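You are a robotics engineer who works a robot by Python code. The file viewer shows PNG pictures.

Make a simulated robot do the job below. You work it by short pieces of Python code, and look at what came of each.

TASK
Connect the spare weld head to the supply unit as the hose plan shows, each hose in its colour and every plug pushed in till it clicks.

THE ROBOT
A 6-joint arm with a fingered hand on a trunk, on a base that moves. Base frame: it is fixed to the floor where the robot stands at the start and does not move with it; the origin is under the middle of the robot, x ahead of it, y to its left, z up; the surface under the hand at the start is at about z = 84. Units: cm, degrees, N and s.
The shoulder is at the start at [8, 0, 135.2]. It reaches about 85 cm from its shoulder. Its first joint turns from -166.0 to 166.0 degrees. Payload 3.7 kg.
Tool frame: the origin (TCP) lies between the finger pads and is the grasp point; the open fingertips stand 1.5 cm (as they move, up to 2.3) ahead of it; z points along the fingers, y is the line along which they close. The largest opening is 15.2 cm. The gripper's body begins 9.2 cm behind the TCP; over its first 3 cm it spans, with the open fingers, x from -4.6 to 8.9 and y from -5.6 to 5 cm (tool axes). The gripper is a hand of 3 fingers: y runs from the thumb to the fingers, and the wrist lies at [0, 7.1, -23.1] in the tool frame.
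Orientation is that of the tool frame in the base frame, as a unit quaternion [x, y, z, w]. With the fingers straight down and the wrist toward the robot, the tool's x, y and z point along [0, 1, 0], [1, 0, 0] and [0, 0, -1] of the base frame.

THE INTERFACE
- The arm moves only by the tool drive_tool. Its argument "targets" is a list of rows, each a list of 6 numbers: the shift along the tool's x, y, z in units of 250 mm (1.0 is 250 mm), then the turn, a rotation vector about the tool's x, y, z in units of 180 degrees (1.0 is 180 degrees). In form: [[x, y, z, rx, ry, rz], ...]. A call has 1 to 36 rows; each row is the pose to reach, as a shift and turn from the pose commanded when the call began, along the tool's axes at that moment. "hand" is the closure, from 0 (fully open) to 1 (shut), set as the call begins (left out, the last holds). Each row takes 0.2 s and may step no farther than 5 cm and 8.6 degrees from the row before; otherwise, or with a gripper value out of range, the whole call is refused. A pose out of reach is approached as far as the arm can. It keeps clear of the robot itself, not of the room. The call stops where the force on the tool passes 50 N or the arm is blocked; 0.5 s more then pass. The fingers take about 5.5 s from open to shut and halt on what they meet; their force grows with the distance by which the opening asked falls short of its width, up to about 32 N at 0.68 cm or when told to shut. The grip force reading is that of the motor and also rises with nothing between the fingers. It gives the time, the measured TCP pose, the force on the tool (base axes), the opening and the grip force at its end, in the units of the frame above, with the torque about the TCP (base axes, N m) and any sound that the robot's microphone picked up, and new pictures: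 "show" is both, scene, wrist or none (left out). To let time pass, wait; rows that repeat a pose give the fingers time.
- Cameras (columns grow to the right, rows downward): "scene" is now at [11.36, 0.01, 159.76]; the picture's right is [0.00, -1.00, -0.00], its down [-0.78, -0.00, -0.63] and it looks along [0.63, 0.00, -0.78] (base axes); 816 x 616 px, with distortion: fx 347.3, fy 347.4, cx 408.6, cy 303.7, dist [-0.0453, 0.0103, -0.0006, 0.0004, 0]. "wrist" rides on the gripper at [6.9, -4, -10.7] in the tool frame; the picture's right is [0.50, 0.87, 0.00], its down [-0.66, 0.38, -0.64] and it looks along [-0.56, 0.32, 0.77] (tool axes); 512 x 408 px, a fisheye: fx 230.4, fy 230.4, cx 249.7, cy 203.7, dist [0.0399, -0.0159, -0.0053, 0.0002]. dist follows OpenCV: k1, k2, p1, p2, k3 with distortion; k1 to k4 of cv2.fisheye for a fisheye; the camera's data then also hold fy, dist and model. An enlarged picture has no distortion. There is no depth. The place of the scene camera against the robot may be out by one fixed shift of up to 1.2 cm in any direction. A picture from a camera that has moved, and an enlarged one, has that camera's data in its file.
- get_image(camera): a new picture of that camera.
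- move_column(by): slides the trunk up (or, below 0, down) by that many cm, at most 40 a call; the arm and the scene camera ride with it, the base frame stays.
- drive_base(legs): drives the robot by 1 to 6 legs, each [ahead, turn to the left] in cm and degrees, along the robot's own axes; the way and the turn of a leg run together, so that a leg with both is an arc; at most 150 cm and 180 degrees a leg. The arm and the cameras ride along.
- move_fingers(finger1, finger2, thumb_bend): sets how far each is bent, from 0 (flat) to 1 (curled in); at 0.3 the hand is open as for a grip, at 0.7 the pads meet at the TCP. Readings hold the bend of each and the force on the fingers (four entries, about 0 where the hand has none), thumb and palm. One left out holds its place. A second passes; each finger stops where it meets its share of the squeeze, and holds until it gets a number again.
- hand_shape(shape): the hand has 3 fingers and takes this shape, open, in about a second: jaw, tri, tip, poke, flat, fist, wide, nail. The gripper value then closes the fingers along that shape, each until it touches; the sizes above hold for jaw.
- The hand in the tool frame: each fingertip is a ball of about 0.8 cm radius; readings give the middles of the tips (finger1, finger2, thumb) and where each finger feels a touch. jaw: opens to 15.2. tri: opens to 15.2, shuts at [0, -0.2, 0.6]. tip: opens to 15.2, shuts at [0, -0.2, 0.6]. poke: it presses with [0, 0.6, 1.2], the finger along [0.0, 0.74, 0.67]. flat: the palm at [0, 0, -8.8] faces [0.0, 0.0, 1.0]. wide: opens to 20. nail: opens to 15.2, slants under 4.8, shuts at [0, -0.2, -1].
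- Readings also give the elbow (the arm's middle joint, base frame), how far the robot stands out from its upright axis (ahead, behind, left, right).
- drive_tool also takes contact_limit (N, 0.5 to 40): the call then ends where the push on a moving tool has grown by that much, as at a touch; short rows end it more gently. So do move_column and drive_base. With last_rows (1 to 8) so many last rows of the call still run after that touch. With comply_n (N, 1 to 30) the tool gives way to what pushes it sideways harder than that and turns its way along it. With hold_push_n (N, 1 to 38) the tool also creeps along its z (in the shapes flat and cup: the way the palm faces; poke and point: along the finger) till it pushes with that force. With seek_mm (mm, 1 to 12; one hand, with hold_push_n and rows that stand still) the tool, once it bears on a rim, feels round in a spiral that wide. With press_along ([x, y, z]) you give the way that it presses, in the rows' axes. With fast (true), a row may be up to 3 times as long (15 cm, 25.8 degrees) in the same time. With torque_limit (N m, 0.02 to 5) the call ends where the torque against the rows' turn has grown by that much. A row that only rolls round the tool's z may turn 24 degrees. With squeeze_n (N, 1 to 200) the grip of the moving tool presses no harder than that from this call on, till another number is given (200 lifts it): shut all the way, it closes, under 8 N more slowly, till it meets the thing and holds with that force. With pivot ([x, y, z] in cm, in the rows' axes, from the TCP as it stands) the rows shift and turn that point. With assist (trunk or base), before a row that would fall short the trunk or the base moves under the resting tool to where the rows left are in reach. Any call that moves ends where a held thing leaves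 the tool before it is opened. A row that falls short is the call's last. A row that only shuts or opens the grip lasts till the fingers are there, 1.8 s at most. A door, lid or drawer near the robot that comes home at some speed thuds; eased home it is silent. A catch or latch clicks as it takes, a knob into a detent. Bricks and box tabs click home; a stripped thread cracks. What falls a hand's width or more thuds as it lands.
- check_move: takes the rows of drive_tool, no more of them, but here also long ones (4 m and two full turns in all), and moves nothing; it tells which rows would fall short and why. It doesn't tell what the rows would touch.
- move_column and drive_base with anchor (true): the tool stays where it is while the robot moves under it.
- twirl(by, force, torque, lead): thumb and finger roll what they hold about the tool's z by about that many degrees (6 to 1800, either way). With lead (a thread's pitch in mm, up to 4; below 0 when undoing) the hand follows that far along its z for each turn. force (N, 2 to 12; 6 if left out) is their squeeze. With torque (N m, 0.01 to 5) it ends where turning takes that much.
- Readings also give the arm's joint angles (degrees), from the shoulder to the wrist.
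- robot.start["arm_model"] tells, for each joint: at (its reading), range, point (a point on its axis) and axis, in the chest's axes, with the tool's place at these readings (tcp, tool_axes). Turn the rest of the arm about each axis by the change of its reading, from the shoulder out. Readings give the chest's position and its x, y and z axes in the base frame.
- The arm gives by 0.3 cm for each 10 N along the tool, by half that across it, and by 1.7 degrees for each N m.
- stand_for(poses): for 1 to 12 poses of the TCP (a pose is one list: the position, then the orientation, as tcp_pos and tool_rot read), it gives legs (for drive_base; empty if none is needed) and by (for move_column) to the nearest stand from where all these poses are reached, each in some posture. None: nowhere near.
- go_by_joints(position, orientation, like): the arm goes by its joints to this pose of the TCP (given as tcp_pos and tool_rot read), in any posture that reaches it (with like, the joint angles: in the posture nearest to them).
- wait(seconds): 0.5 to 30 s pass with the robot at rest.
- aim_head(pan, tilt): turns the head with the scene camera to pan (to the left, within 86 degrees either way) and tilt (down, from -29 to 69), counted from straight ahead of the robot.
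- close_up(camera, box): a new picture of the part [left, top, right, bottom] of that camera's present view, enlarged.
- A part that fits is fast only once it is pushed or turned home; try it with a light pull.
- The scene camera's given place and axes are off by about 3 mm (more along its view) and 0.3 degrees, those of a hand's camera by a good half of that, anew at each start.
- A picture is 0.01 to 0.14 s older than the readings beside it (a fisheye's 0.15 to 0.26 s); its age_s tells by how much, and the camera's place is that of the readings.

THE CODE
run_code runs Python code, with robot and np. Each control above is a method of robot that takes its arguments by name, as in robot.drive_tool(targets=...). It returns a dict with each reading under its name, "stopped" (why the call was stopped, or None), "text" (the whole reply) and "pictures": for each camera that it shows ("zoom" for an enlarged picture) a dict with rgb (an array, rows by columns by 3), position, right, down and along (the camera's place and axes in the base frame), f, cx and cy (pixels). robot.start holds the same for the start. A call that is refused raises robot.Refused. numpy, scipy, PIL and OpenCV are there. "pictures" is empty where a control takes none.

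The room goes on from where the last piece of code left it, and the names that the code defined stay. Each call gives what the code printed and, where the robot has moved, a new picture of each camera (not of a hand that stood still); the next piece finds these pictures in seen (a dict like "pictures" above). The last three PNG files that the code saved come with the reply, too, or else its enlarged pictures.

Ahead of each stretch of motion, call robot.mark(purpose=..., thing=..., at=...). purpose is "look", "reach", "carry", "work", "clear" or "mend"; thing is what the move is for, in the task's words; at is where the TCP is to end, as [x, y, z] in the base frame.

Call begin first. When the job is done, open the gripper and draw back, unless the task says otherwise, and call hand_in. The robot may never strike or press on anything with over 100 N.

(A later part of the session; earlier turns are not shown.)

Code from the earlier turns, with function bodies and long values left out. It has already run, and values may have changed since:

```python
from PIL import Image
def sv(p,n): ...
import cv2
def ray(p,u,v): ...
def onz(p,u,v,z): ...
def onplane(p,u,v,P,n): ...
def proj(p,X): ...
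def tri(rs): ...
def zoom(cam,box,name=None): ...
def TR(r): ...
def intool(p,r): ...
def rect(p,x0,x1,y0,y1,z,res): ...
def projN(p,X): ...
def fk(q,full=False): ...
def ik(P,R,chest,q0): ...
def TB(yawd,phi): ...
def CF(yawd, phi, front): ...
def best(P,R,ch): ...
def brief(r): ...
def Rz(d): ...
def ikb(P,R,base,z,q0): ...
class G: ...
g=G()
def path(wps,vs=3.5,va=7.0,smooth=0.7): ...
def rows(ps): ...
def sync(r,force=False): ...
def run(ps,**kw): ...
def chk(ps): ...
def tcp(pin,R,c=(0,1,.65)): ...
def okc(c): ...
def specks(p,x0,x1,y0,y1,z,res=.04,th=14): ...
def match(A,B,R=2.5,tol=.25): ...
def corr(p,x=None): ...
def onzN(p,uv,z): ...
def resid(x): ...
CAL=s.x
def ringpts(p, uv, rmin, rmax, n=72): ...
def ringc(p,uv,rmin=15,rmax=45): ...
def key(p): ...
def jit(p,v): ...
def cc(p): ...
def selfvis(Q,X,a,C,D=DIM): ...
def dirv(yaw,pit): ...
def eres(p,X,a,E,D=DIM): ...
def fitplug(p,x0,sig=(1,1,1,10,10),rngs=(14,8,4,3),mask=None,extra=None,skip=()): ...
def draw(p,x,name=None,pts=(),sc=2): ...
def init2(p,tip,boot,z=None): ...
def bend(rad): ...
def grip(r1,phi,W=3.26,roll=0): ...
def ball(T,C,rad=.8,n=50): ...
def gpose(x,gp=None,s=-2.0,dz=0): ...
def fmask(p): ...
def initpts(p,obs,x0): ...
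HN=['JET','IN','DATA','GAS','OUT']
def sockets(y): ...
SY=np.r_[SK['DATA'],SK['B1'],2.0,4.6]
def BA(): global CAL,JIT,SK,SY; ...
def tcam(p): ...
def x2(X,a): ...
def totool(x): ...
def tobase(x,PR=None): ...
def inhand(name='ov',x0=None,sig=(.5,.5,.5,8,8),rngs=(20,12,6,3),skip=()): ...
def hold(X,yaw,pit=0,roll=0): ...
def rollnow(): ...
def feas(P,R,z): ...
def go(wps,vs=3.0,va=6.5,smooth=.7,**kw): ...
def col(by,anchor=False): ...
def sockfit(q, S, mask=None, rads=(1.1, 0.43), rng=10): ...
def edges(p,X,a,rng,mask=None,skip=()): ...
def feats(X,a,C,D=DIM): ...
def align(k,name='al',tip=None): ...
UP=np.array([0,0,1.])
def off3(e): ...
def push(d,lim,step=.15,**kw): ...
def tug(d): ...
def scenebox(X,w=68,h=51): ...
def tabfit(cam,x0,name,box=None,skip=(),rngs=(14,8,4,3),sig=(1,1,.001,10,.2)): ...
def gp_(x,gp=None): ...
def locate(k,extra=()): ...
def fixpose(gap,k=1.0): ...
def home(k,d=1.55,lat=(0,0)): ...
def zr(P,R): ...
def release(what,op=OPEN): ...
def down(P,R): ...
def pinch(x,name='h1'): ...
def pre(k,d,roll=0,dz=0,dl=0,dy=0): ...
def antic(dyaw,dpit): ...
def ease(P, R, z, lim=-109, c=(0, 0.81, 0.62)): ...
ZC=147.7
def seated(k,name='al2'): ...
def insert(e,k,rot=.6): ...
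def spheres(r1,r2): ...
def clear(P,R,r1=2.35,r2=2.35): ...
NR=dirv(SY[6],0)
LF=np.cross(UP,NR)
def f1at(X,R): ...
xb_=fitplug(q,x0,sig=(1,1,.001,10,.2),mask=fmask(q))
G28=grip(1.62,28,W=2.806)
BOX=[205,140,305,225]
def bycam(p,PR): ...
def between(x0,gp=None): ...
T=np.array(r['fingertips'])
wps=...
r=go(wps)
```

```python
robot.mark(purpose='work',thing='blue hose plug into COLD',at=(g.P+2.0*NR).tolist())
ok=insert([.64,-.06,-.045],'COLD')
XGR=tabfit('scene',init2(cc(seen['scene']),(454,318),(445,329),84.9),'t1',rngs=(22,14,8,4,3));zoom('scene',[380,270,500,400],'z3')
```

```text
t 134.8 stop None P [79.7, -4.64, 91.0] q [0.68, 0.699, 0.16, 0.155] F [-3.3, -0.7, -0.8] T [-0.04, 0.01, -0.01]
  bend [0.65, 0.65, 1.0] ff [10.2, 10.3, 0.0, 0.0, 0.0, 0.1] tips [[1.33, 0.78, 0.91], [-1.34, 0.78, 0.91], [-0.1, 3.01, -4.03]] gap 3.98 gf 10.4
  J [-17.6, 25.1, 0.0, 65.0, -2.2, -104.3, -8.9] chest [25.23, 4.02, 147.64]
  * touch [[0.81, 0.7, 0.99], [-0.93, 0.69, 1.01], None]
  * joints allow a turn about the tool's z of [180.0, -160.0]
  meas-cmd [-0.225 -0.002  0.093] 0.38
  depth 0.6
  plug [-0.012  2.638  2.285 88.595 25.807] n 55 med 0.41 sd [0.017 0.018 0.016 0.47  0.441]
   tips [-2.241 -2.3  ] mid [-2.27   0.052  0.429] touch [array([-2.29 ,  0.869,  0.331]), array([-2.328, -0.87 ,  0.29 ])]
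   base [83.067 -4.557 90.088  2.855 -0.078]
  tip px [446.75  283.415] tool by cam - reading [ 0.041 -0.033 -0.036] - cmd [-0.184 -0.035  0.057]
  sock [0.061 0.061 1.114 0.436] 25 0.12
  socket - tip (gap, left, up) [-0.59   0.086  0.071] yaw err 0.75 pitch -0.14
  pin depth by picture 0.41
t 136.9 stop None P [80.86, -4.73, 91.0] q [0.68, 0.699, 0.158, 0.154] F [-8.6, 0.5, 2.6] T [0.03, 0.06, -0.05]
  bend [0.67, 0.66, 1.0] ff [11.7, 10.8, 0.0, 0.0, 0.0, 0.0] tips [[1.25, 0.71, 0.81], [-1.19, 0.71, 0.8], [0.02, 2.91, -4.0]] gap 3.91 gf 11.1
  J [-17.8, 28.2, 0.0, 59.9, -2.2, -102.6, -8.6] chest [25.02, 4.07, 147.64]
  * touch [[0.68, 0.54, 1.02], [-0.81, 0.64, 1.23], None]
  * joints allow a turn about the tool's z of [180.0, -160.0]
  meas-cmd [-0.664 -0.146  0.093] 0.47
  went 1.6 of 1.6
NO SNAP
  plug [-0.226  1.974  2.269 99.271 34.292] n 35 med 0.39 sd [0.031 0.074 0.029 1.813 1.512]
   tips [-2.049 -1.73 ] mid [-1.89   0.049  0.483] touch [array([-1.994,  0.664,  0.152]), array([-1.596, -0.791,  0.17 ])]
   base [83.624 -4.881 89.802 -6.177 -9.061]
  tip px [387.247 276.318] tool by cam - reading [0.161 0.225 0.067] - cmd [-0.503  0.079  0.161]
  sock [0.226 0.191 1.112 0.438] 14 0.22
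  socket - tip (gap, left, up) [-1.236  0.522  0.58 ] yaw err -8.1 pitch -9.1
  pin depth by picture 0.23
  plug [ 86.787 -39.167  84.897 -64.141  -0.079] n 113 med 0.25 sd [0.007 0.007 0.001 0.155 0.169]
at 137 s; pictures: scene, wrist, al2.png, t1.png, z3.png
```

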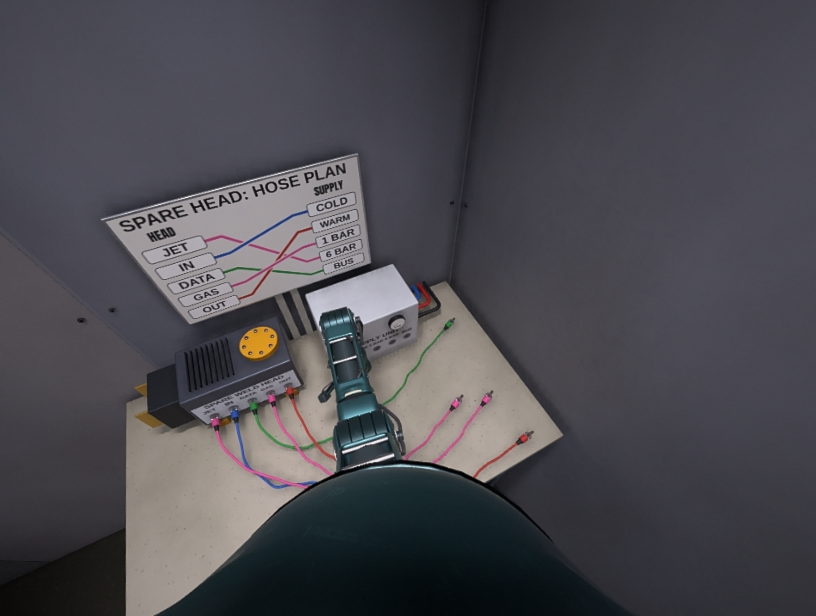

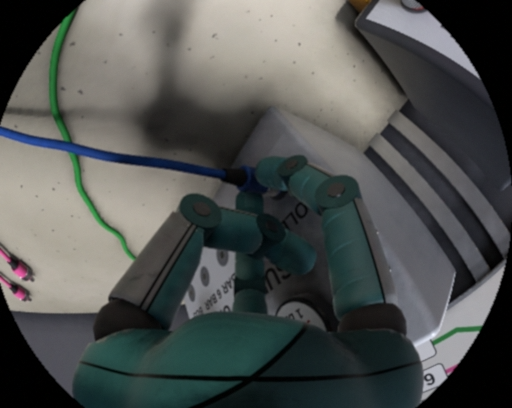

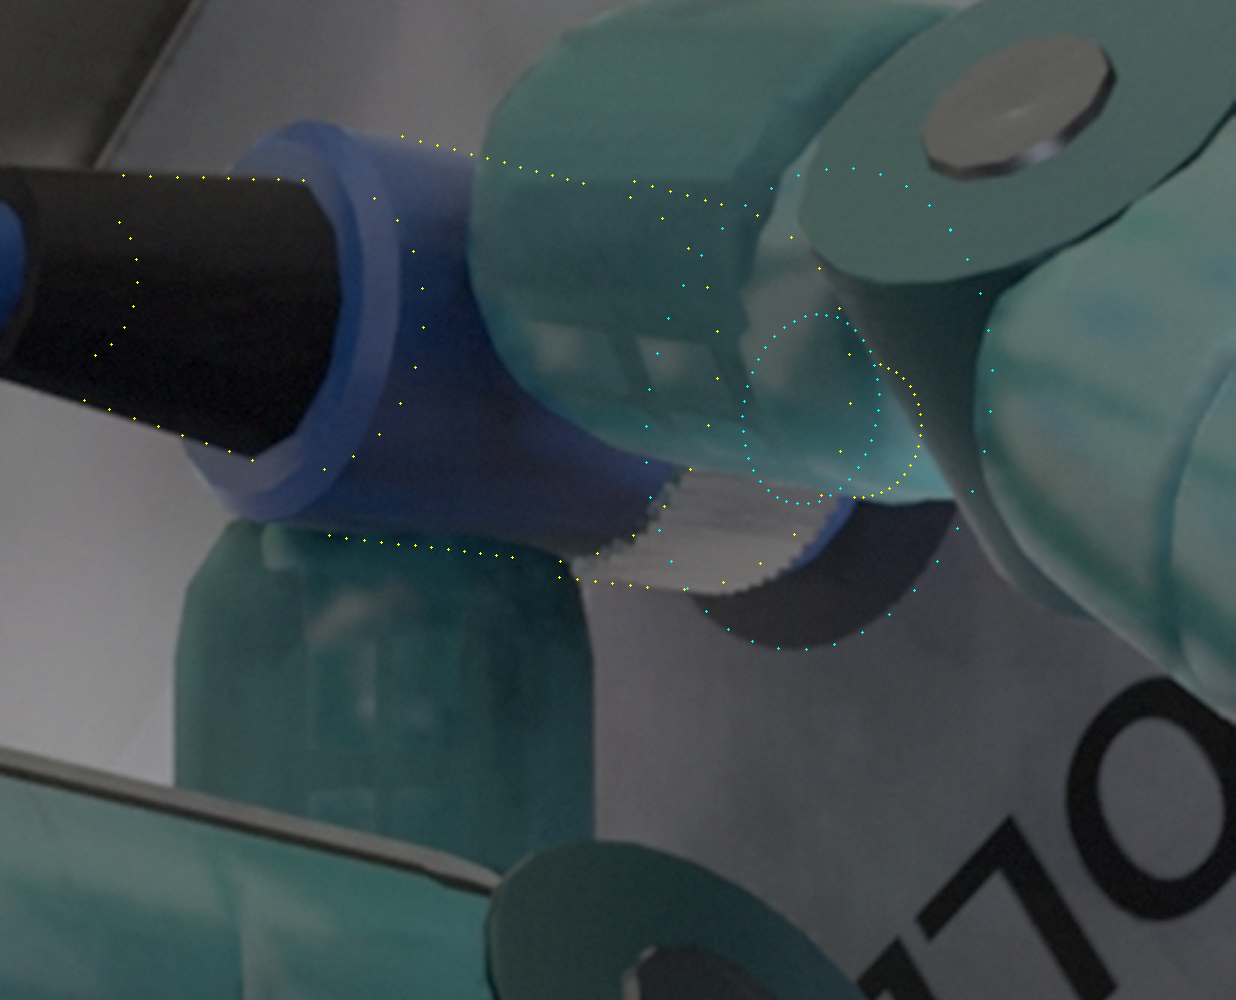

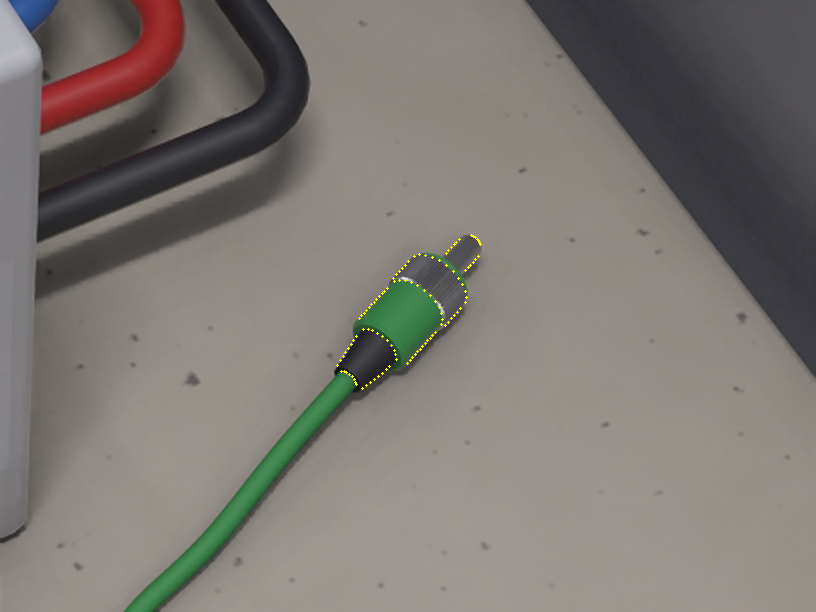

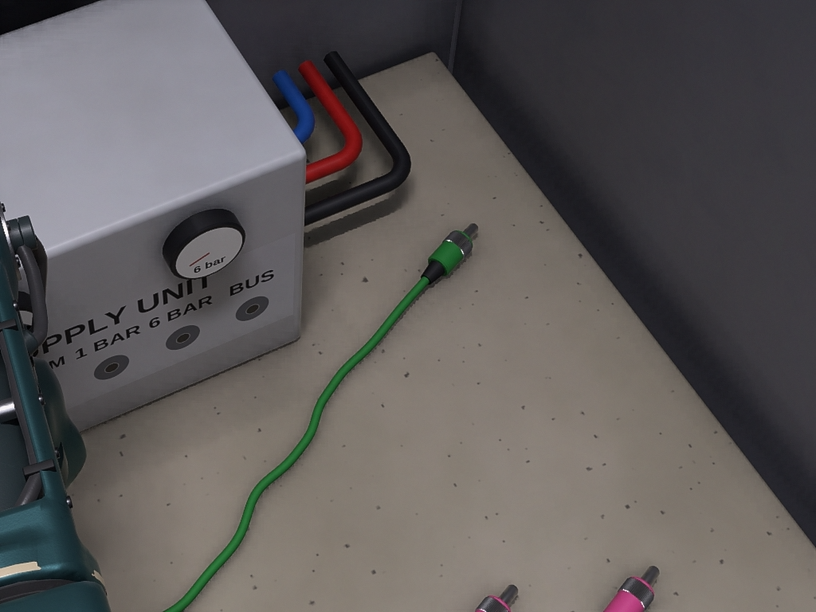

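```python
g.h=totool(np.r_[SK['COLD']-.4*NR,SY[6],0]);inhand(None,rngs=(20,12,6,3),sig=(.5,.5,.5,2,2),skip=('ak','tip','pin'));locate('COLD',('B6','BUS'));e=align('COLD','al2')
```

```text
plug [ 0.008  2.117  2.05  88.738 23.987] n 43 med 0.3 sd [0.013 0.019 0.016 0.442 0.467]
   tips [-1.764 -1.817] mid [-1.791  0.053  0.566] touch [array([-1.845,  0.706,  0.306]), array([-1.699, -0.786,  0.141])]
   base [83.652 -4.645 90.061  2.727  1.504]
  sock [0.207 0.179 1.107 0.438] 18 0.3
  sock [0.443 0.183 1.09  0.423] 120 0.62
  sock [0.485 0.154 1.108 0.43 ] 108 0.58
  jit [-0.173 -0.093 -0.032 -0.027  0.013 -0.008] res [0.003 0.011 0.01 ]
  tip px [422.448 279.61 ] tool by cam - reading [-0.014  0.127  0.037] - cmd [-0.678 -0.019  0.13 ]
  sock [-0.021 -0.     1.112  0.438] 17 0.07
  socket - tip (gap, left, up) [-1.121 -0.06  -0.074] yaw err 0.78 pitch 1.46
at 137 s; pictures: al2.png
```

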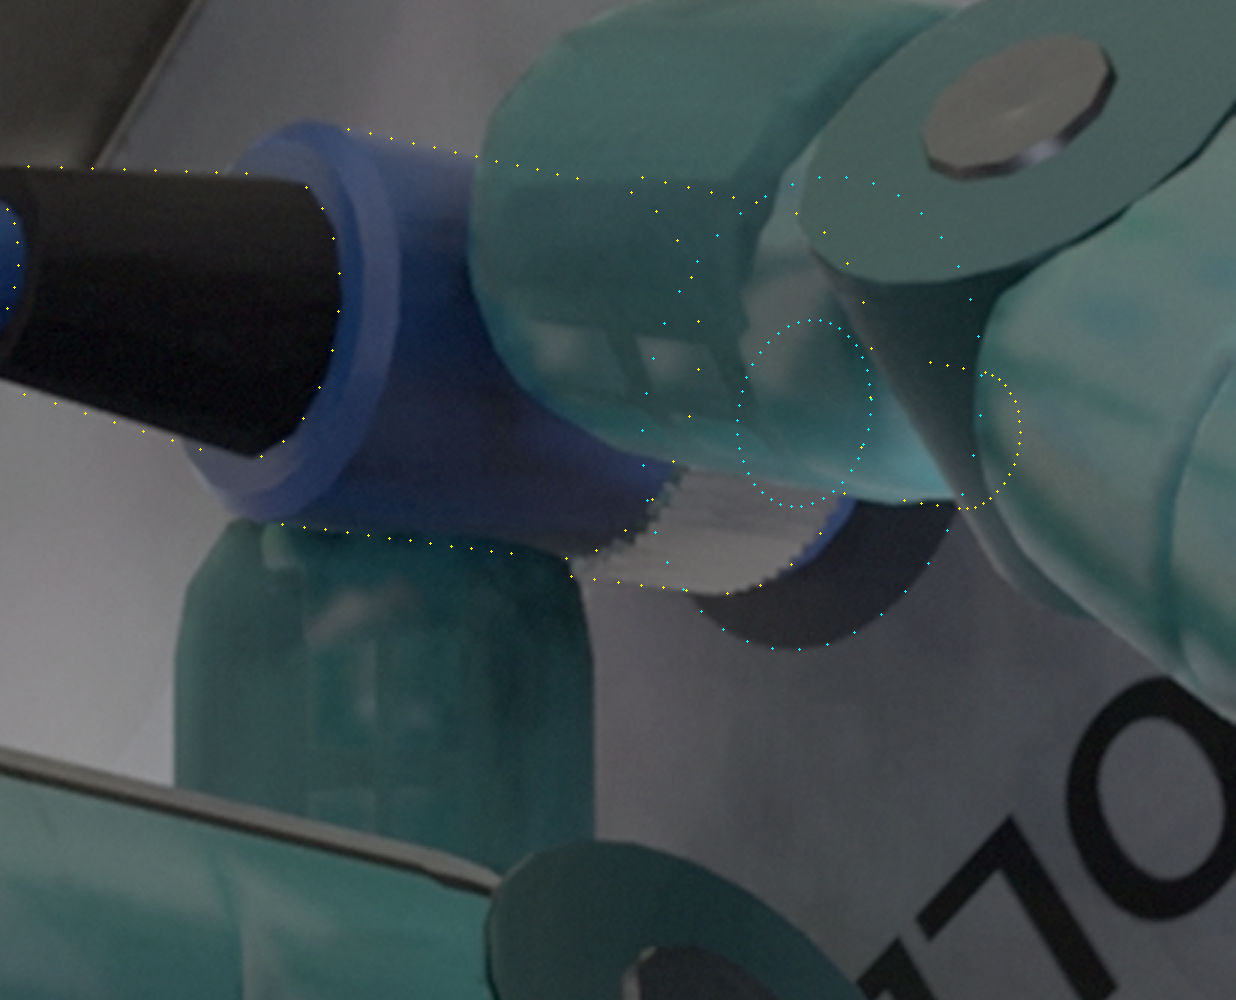

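```python
def regrip(k,back,dn):
    r=g.r;d=-r['wrist_force'][0]*.07
    r=run([(g.P-NR*d*(i+1)/2,g.R) for i in range(2)])
    xb=tobase(g.h)
    r=robot.move_fingers(finger1=.63,finger2=.63);brief(r);sync(r)
    r=go([(g.P-NR*back-UP*dn,g.R,.3)])
    r=robot.move_fingers(finger1=.72,finger2=.72);brief(r);sync(r)
    g.h=totool(np.r_[xb[:3],SY[6],0]);inhand(None,rngs=(20,12,6,3),sig=(.5,.5,.5,2,2),skip=('ak','tip','pin'));return seated(k)
robot.mark(purpose='mend',thing='blue hose plug into COLD',at=(g.P-.8*NR-.45*UP).tolist())
d,e=regrip('COLD',.35,.48)
if d>.8 and min(g.r['finger forces'][:2])>7:
    robot.mark(purpose='work',thing='blue hose plug into COLD',at=(g.P+.3*NR).tolist())
    ok=home('COLD',1.35-min(d,1.15)+.95);seated('COLD')
```

```text
t 137.5 stop None P [80.81, -4.72, 91.03] q [0.68, 0.698, 0.159, 0.156] F [-2.2, -0.1, 2.1] T [-0.02, 0.01, 0.0]
  bend [0.67, 0.66, 1.0] ff [8.6, 8.8, 0.0, 0.0, 0.0, 0.0] tips [[1.11, 0.73, 0.73], [-1.26, 0.7, 0.78], [0.02, 2.91, -4.0]] gap 3.91 gf 9.0
  J [-17.8, 27.2, 0.0, 61.8, -2.1, -103.1, -8.7] chest [25.46, 4.05, 147.74]
  * touch [[0.76, 0.58, 1.11], [-0.84, 0.71, 1.28], None]
  * joints allow a turn about the tool's z of [180.0, -160.0]
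  meas-cmd [-0.113 -0.116  0.123] 0.24
t 138.6 stop None P [80.74, -4.58, 91.04] q [0.68, 0.699, 0.16, 0.156] F [0.4, 0.4, 0.1] T [-0.01, 0.02, 0.0]
  bend [0.63, 0.63, 1.0] ff [0.0, 0.0, 0.1, 0.1, 0.0, 0.0] tips [[1.96, 1.1, 0.61], [-1.82, 1.11, 0.56], [0.02, 2.91, -4.0]] gap 3.85 gf 0.0
  J [-17.8, 27.3, 0.0, 61.5, -2.1, -102.8, -8.7] chest [25.51, 4.03, 147.74]
  * mean force [-0.42, -0.09, 0.48]
  meas-cmd [-0.183  0.024  0.133] 0.27
t 139.2 stop None P [80.59, -4.69, 90.62] q [0.679, 0.699, 0.16, 0.156] F [0.1, -0.1, 0.3] T [-0.01, 0.0, 0.01]
  bend [0.63, 0.63, 1.0] ff [0.0, 0.0, 0.0, 0.1, 0.1, 0.0] tips [[1.96, 1.1, 0.61], [-1.92, 1.09, 0.6], [0.02, 2.91, -4.0]] gap 3.83 gf 0.1
  J [-17.6, 26.9, 0.0, 61.2, -2.2, -102.1, -8.8] chest [25.5, 4.04, 147.74]
  * joints allow a turn about the tool's z of [180.0, -150.0]
  meas-cmd [ 0.017 -0.074  0.193] 0.28
t 140.3 stop None P [80.44, -4.68, 90.65] q [0.68, 0.698, 0.16, 0.158] F [-0.7, 0.5, 4.2] T [-0.04, 0.01, 0.02]
  bend [0.66, 0.65, 0.99] ff [10.3, 10.1, 0.0, 0.0, 0.1, 0.1] tips [[1.31, 0.69, 0.88], [-1.42, 0.77, 0.95], [0.04, 3.02, -3.99]] gap 3.95 gf 10.3
  J [-17.7, 26.6, 0.0, 62.1, -2.2, -102.5, -8.7] chest [25.41, 4.05, 147.74]
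  * mean force [-0.55, 0.13, 2.67]
  * touch [[0.84, 0.69, 0.99], [-0.92, 0.67, 1.25], None]
  meas-cmd [-0.133 -0.064  0.223] 0.16
  plug [-0.066  2.586  2.191 88.776 22.229] n 52 med 0.2 sd [0.014 0.014 0.016 0.367 0.363]
   tips [-2.224 -2.177] mid [-2.2    0.05   0.479] touch [array([-2.191,  0.946,  0.402]), array([-2.146, -0.813,  0.14 ])]
   base [83.725 -4.664 89.814  2.604  3.75 ]
  plug [-0.065  2.588  2.189 88.745 22.16 ] n 53 med 0.24 sd [0.014 0.014 0.016 0.383 0.377]
   tips [-2.223 -2.178] mid [-2.2    0.051  0.479] touch [array([-2.191,  0.946,  0.402]), array([-2.147, -0.813,  0.139])]
   base [83.726 -4.664 89.817  2.633  3.818]
  tip px [445.224 292.379] tool by cam - reading [0.022 0.011 0.153] - cmd [-0.11  -0.053  0.376]
  sock [-0.107 -0.052  1.114  0.438] 18 0.11
  socket - tip (gap, left, up) [-1.227 -0.014 -0.059] yaw err 0.77 pitch 3.92
  pin depth by picture 1.25
t 141.9 stop None P [80.69, -4.7, 90.74] q [0.681, 0.699, 0.157, 0.153] F [-14.3, 0.1, 7.0] T [-0.05, 0.03, -0.01]
  bend [0.66, 0.65, 1.0] ff [15.7, 14.5, 0.0, 0.1, 0.0, 0.0] tips [[1.13, 0.76, 0.86], [-1.26, 0.84, 0.86], [-0.05, 2.91, -3.98]] gap 3.9 gf 14.7
  J [-17.8, 28.5, 0.0, 58.4, -2.2, -101.6, -8.6] chest [24.93, 4.05, 147.68]
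  * touch [[0.73, 0.78, 0.87], [-0.86, 0.71, 1.07], None]
  * joints allow a turn about the tool's z of [180.0, -160.0]
  * heard snap
  meas-cmd [-1.032 -0.123  0.313] 0.63
  went 1.15 of 1.15
t 143.1 stop None P [80.51, -4.63, 90.66] q [0.679, 0.698, 0.162, 0.158] F [2.2, 0.3, 4.2] T [0.0, -0.06, -0.01]
  bend [0.66, 0.65, 0.99] ff [9.0, 8.4, 0.0, 0.0, 0.0, 0.0] tips [[1.33, 0.72, 0.79], [-1.4, 0.76, 0.84], [-0.03, 3.06, -3.97]] gap 3.96 gf 9.3
  J [-17.7, 26.4, 0.0, 62.4, -2.2, -102.4, -8.8] chest [25.29, 4.04, 147.62]
  * mean force [1.77, -0.1, 4.01]
  * touch [[0.74, 0.72, 1.03], [-0.88, 0.63, 1.18], None]
  * joints allow a turn about the tool's z of [180.0, -150.0]
  meas-cmd [ 0.117 -0.008  0.233] 0.38
  plug [-0.05   2.554  2.093 88.829 21.087] n 51 med 0.27 sd [0.015 0.015 0.016 0.407 0.417]
   tips [-2.154 -2.15 ] mid [-2.152  0.052  0.54 ] touch [array([-2.078,  0.827,  0.338]), array([-2.139, -0.791,  0.154])]
   base [83.726 -4.592 89.908  2.673  5.072]
  tip px [445.665 295.959] tool by cam - reading [ 0.034 -0.088 -0.068] - cmd [ 0.15  -0.095  0.165]
  sock [-0.14  -0.166  1.113  0.44 ] 18 0.29
  socket - tip (gap, left, up) [-1.233 -0.008 -0.064] yaw err 0.71 pitch 5.07
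  pin depth by picture 1.25
at 143 s; pictures: scene, wrist, al2.png
```

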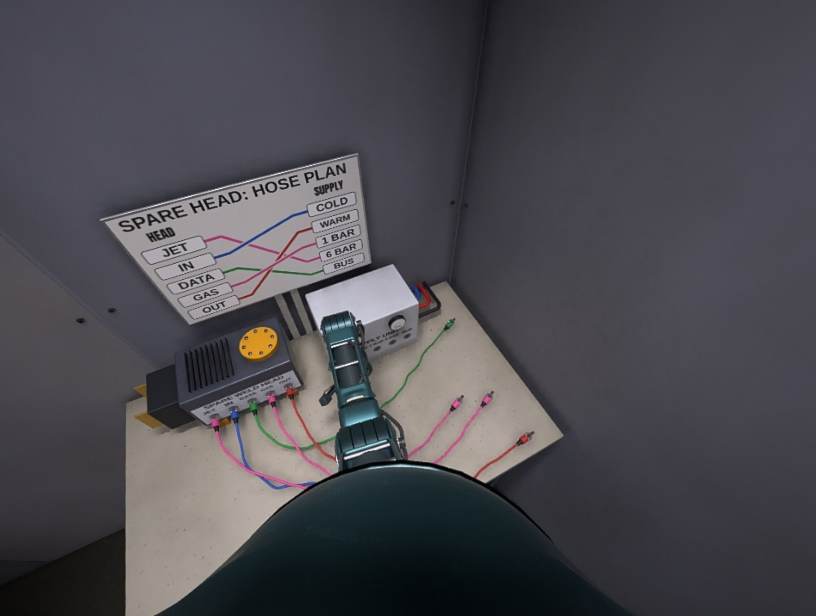

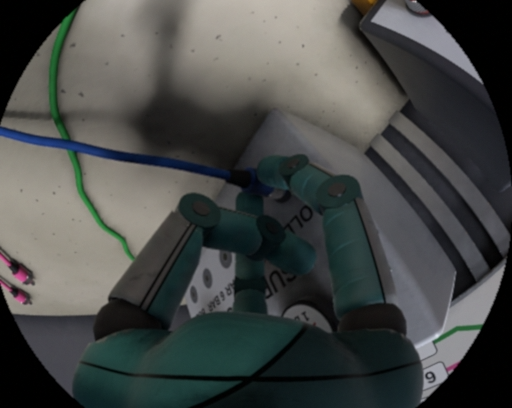

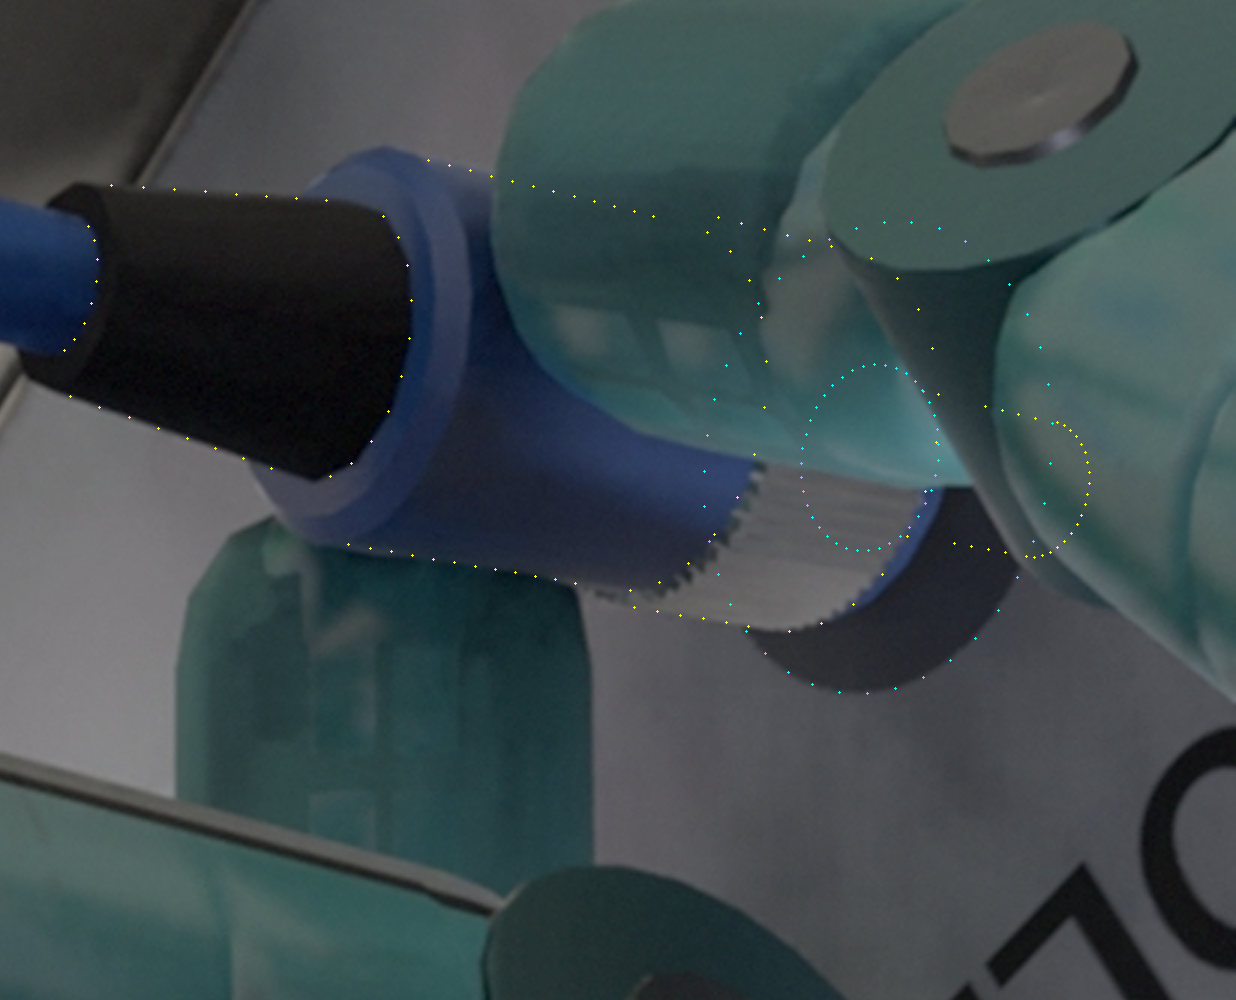

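```python
P0=g.P.copy()
r=run([(P0+NR*a_+UP*b_,g.R) for a_,b_ in ((.2,.25),(.45,.45),(.7,.48),(.9,.48),(1.05,.48))],contact_limit=20);seated('COLD','al1')
r=tug(.42-r['wrist_force'][0]*.068);seated('COLD')
```

```text
t 144.6 stop None P [80.76, -4.65, 90.87] q [0.681, 0.699, 0.156, 0.152] F [-9.1, -0.6, 3.1] T [0.01, 0.05, 0.01]
  bend [0.66, 0.65, 0.99] ff [12.3, 11.5, 0.1, 0.1, 0.0, 0.0] tips [[1.23, 0.78, 0.77], [-1.34, 0.82, 0.87], [-0.03, 3.06, -3.97]] gap 3.91 gf 11.8
  J [-17.9, 28.1, 0.0, 59.8, -2.2, -102.5, -8.5] chest [25.13, 3.98, 147.63]
  * touch [[0.71, 0.59, 1.03], [-0.93, 0.68, 1.01], None]
  * joints allow a turn about the tool's z of [180.0, -160.0]
  meas-cmd [-0.683 -0.063 -0.037] 0.78
  plug [-0.063  2.338  2.135 88.382 22.92 ] n 49 med 0.22 sd [0.013 0.015 0.016 0.41  0.396]
   tips [-1.932 -1.923] mid [-1.928  0.051  0.613] touch [array([-2.02 ,  0.822,  0.346]), array([-1.987, -0.82 ,  0.381])]
   base [83.785 -4.634 89.932  2.986  2.234]
  tip px [432.028 286.505] tool by cam - reading [0.038 0.064 0.079] - cmd [-0.645  0.001  0.042]
  sock [0.003 0.007 1.112 0.438] 17 0.08
  socket - tip (gap, left, up) [-1.305  0.015 -0.003] yaw err 1.06 pitch 2.28
  pin depth by picture 1.25
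t 145.7 stop None P [80.55, -4.6, 91.0] q [0.679, 0.699, 0.161, 0.156] F [3.4, -0.1, -0.6] T [-0.02, 0.0, -0.03]
  bend [0.66, 0.65, 1.0] ff [7.9, 7.2, 0.1, 0.0, 0.0, 0.0] tips [[1.23, 0.78, 0.77], [-1.41, 0.86, 0.93], [0.01, 2.84, -4.02]] gap 3.94 gf 7.7
  J [-17.7, 26.5, 0.0, 62.9, -2.2, -103.2, -8.8] chest [25.46, 3.92, 147.65]
  * mean force [2.49, 0.81, 0.02]
  * touch [[0.56, 0.62, 1.04], [-0.78, 0.66, 1.22], None]
  * joints allow a turn about the tool's z of [180.0, -160.0]
  meas-cmd [0.145 0.022 0.093] 0.36
  plug [-0.1    2.425  2.289 88.583 23.743] n 48 med 0.24 sd [0.013 0.014 0.015 0.374 0.358]
   tips [-2.086 -2.009] mid [-2.048  0.049  0.671] touch [array([-2.139,  0.704,  0.423]), array([-2.061, -0.637,  0.261])]
   base [83.733 -4.606 90.001  2.967  2.161]
  tip px [433.093 283.763] tool by cam - reading [ 0.167  0.08  -0.112] - cmd [ 0.313  0.102 -0.019]
  sock [ 0.085 -0.074  1.109  0.438] 16 0.18
  socket - tip (gap, left, up) [-1.383  0.067  0.041] yaw err 0.93 pitch 2.19
  pin depth by picture 1.25
at 146 s; pictures: scene, wrist, al1.png, al2.png
```

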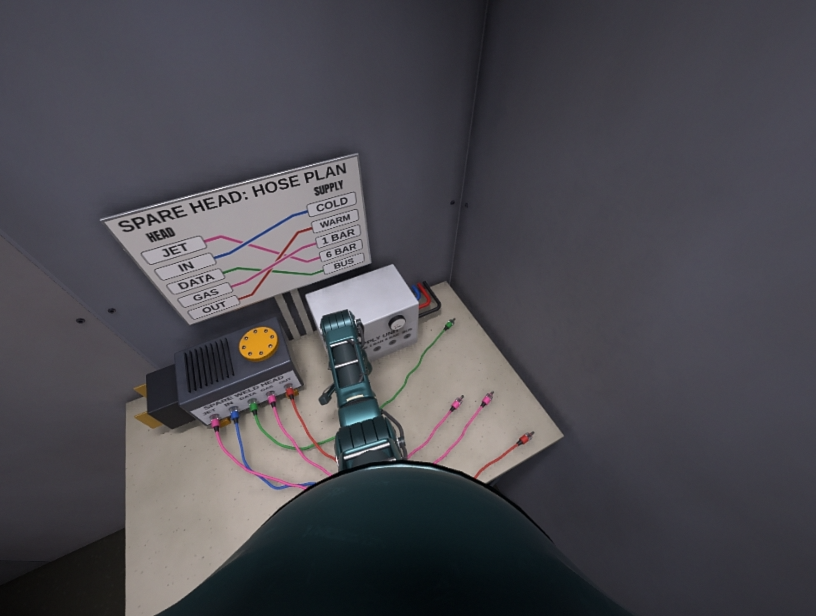

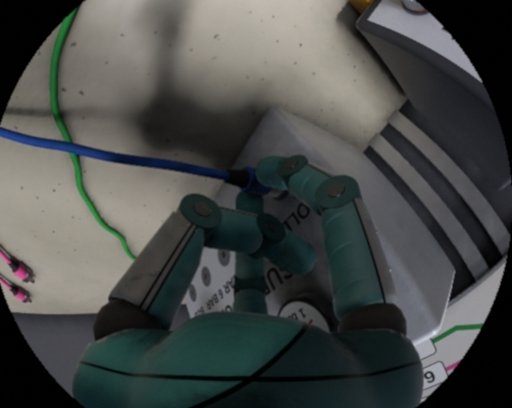

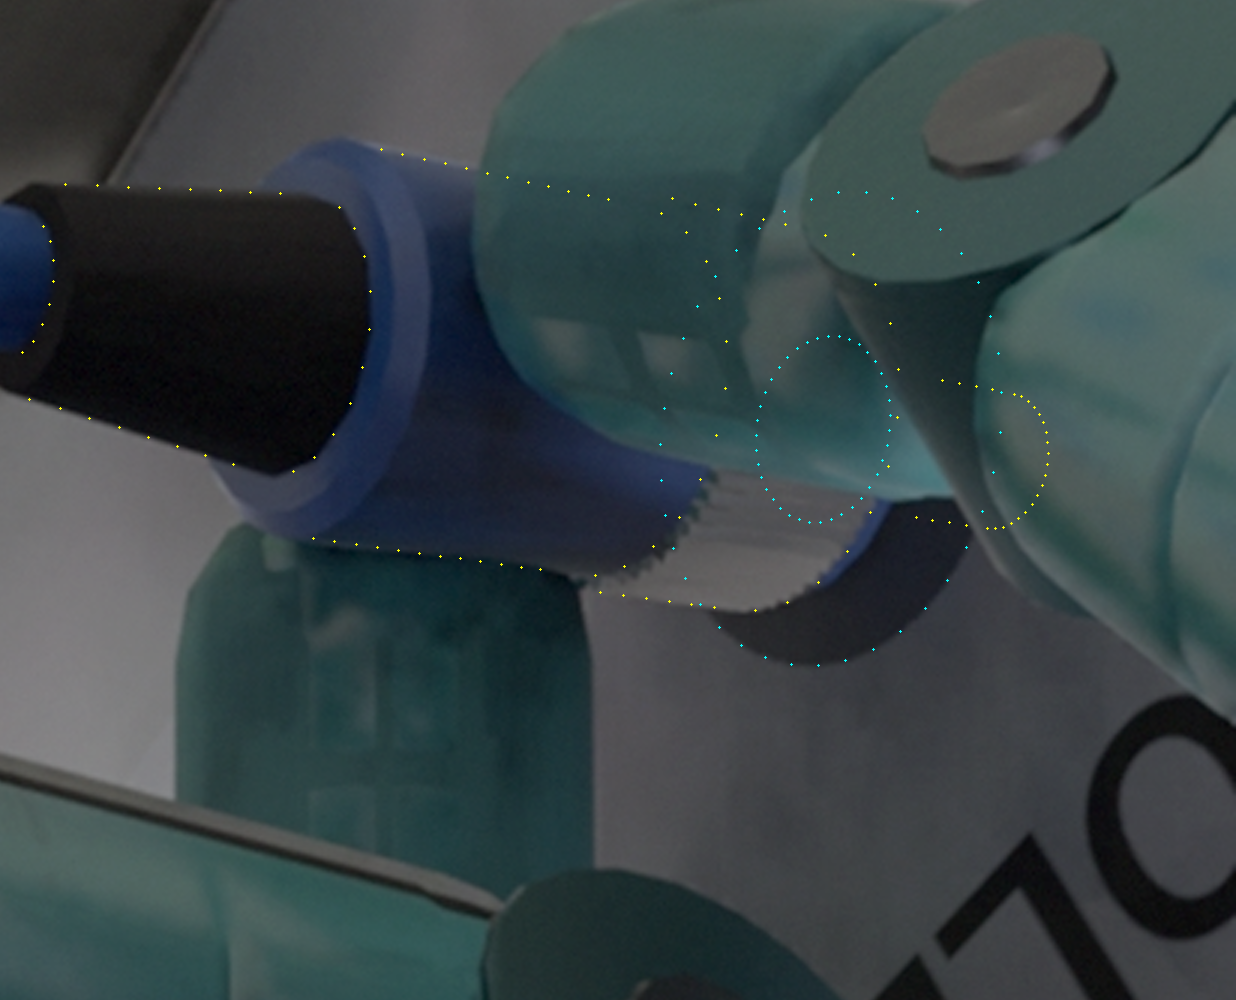

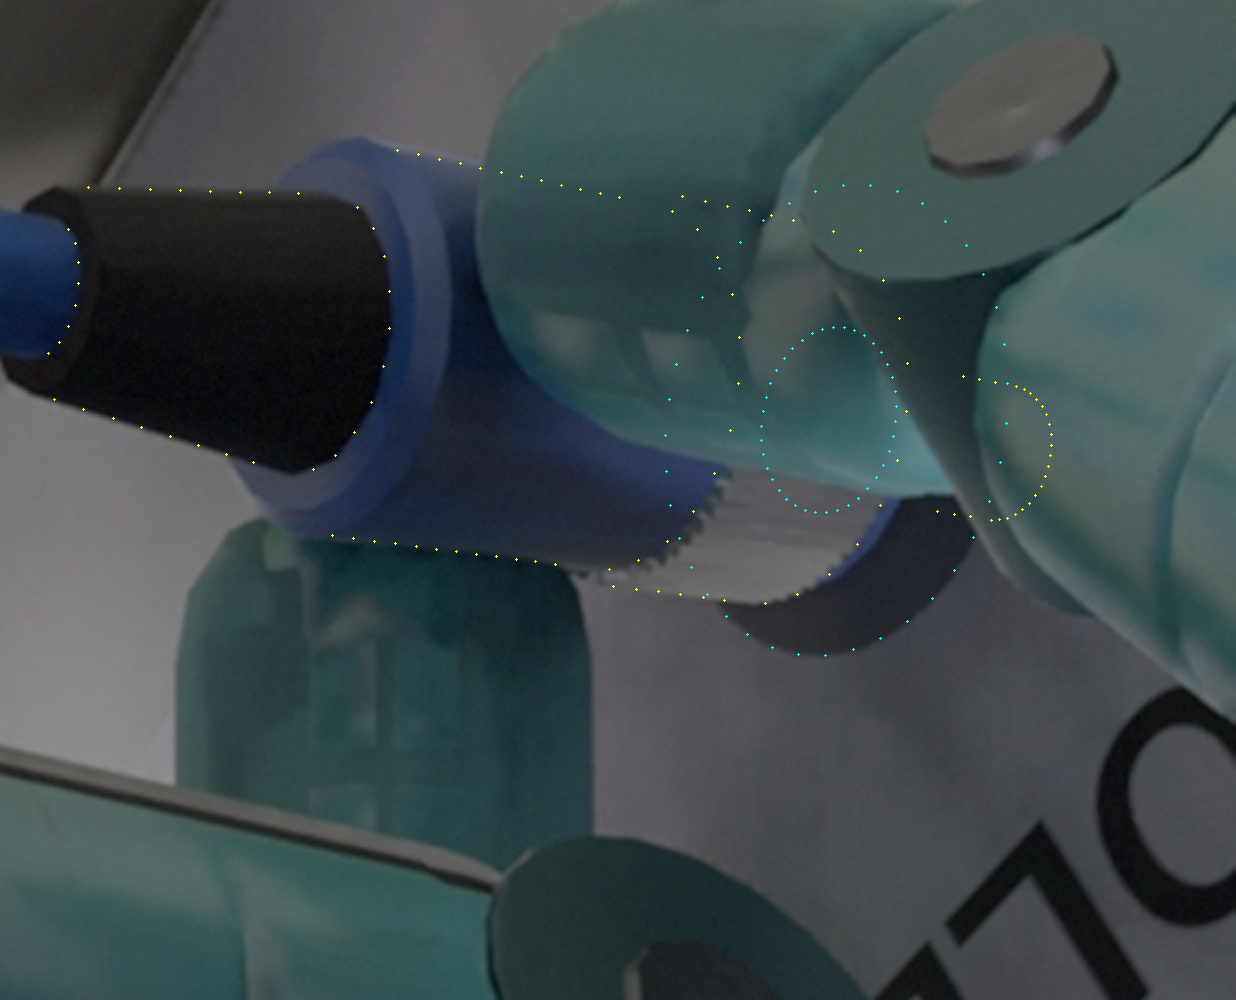

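```python
release('blue hose plug in COLD')
def seatfit(cam,k,name=None):
    full=robot.get_image(camera=cam)['pictures'][cam];u=projN(cc(full),SK[k]-1.8*NR);hw=(34,25.5) if cam=='scene' else (52,44)
    u=np.clip(u,hw,np.array(full['rgb'].shape[1::-1])-hw);q=cc(zoom(cam,[u[0]-hw[0],u[1]-hw[1],u[0]+hw[0],u[1]+hw[1]]))
    m=fmask(q) if cam=='wrist' else np.zeros(q['rgb'].shape[:2],'u1');S=SK[k];x=np.r_[S,SY[6],2]
    for it in range(2):
        def ex(y): T=y[:3]+.6*dirv(*y[3:])-S;return np.repeat([T@LF/.02,T[2]/.02],30) if it else np.repeat((y[:3]-S)@NR/.02,30)
        x=fitplug(q,x,sig=(.5,.5,.5,6,6),mask=m,skip=('tip','pin'),rngs=(14,8,4,3) if cam=='wrist' else (9,5,3),extra=ex)
        if it==0:
            a=dirv(*x[3:]);pts=np.array([x[:3]+s_*a+.92*(np.cos(t)*LF+np.sin(t)*UP) for s_ in(-.1,-3) for t in np.linspace(0,6.28,40)])
            m2=m.copy();cv2.fillConvexPoly(m2,cv2.convexHull(projN(q,pts).round().astype('i4')),1)
            uv,rp,S=sockfit(q,S,m2,rads=(1.112,.438),rng=7 if cam=='wrist' else 3)
    print(k,'gap to panel',round((S-x[:3])@NR,3),'yaw',round(x[3]-SY[6],1),'pitch',round(x[4],1))
    return draw(q,x,name,pts=rp[:40],sc=2)
seatfit('wrist','COLD','s1')
ims=[seatfit('scene',k)[300:900,550:1100] for k in HN];Image.fromarray(np.hstack(ims[1:])).save('s2.png')
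```

```text
t 146.9 stop None P [80.31, -4.71, 90.92] q [0.68, 0.699, 0.16, 0.155] F [0.3, 0.2, 0.1] T [0.0, -0.01, 0.04]
  bend [0.62, 0.62, 0.99] ff [0.1, 0.0, 0.0, 0.0, 0.0, 0.0] tips [[1.94, 1.23, 0.72], [-1.97, 1.21, 0.58], [0.01, 2.95, -4.02]] gap 3.85 gf 0.0
  J [-17.7, 26.4, 0.0, 63.0, -2.2, -103.4, -8.8] chest [25.28, 4.07, 147.54]
  * mean force [0.69, 0.22, -0.06]
  meas-cmd [-0.095 -0.088  0.013] 0.38
  plug [83.869 -4.533 90.091  2.665  1.714] n 78 med 0.21 sd [0.004 0.012 0.01  0.207 0.187]
  sock [0.067 0.124 1.105 0.438] 22 0.12
  plug [83.795 -4.476 90.16   2.682  1.647] n 78 med 0.43 sd [0.039 0.005 0.007 0.454 0.57 ]
COLD gap to panel 0.072 yaw 0.7 pitch 1.6
  plug [82.728 29.404 90.142  2.053  0.055] n 92 med 0.29 sd [0.004 0.01  0.022 0.209 0.391]
  sock [ 0.046 -0.     1.113  0.438] 41 0.17
  plug [82.777 29.432 90.058  1.973  0.128] n 92 med 0.28 sd [0.016 0.004 0.006 0.172 0.431]
JET gap to panel -0.05 yaw 0.0 pitch 0.1
  plug [82.883 24.827 90.132  2.1   -0.021] n 92 med 0.25 sd [0.004 0.01  0.022 0.202 0.38 ]
  sock [0.047 0.008 1.114 0.438] 41 0.11
  plug [82.927 24.843 90.066  1.947  0.18 ] n 92 med 0.25 sd [0.016 0.003 0.006 0.149 0.429]
IN gap to panel -0.045 yaw 0.0 pitch 0.2
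  plug [83.039 20.23  90.148  2.004 -0.18 ] n 92 med 0.23 sd [0.004 0.01  0.024 0.203 0.395]
  sock [0.037 0.022 1.115 0.438] 41 0.12
  plug [83.081 20.244 90.082  1.906 -0.023] n 92 med 0.25 sd [0.017 0.003 0.006 0.131 0.439]
DATA gap to panel -0.042 yaw -0.0 pitch -0.0
  plug [83.194 15.654 90.135  1.657 -0.399] n 92 med 0.22 sd [0.004 0.009 0.023 0.174 0.392]
  sock [0.047 0.022 1.114 0.438] 41 0.11
  plug [83.222 15.665 90.085  1.683 -0.394] n 92 med 0.25 sd [0.017 0.003 0.006 0.111 0.439]
GAS gap to panel -0.029 yaw -0.3 pitch -0.4
  plug [83.349 11.075 90.142  1.684 -0.565] n 92 med 0.19 sd [0.004 0.01  0.023 0.189 0.386]
  sock [0.045 0.026 1.113 0.438] 40 0.09
  plug [83.381 11.076 90.091  1.545 -0.483] n 92 med 0.24 sd [0.017 0.003 0.006 0.097 0.433]
OUT gap to panel -0.032 yaw -0.4 pitch -0.5
at 147 s; pictures: scene, wrist, s1.png
```

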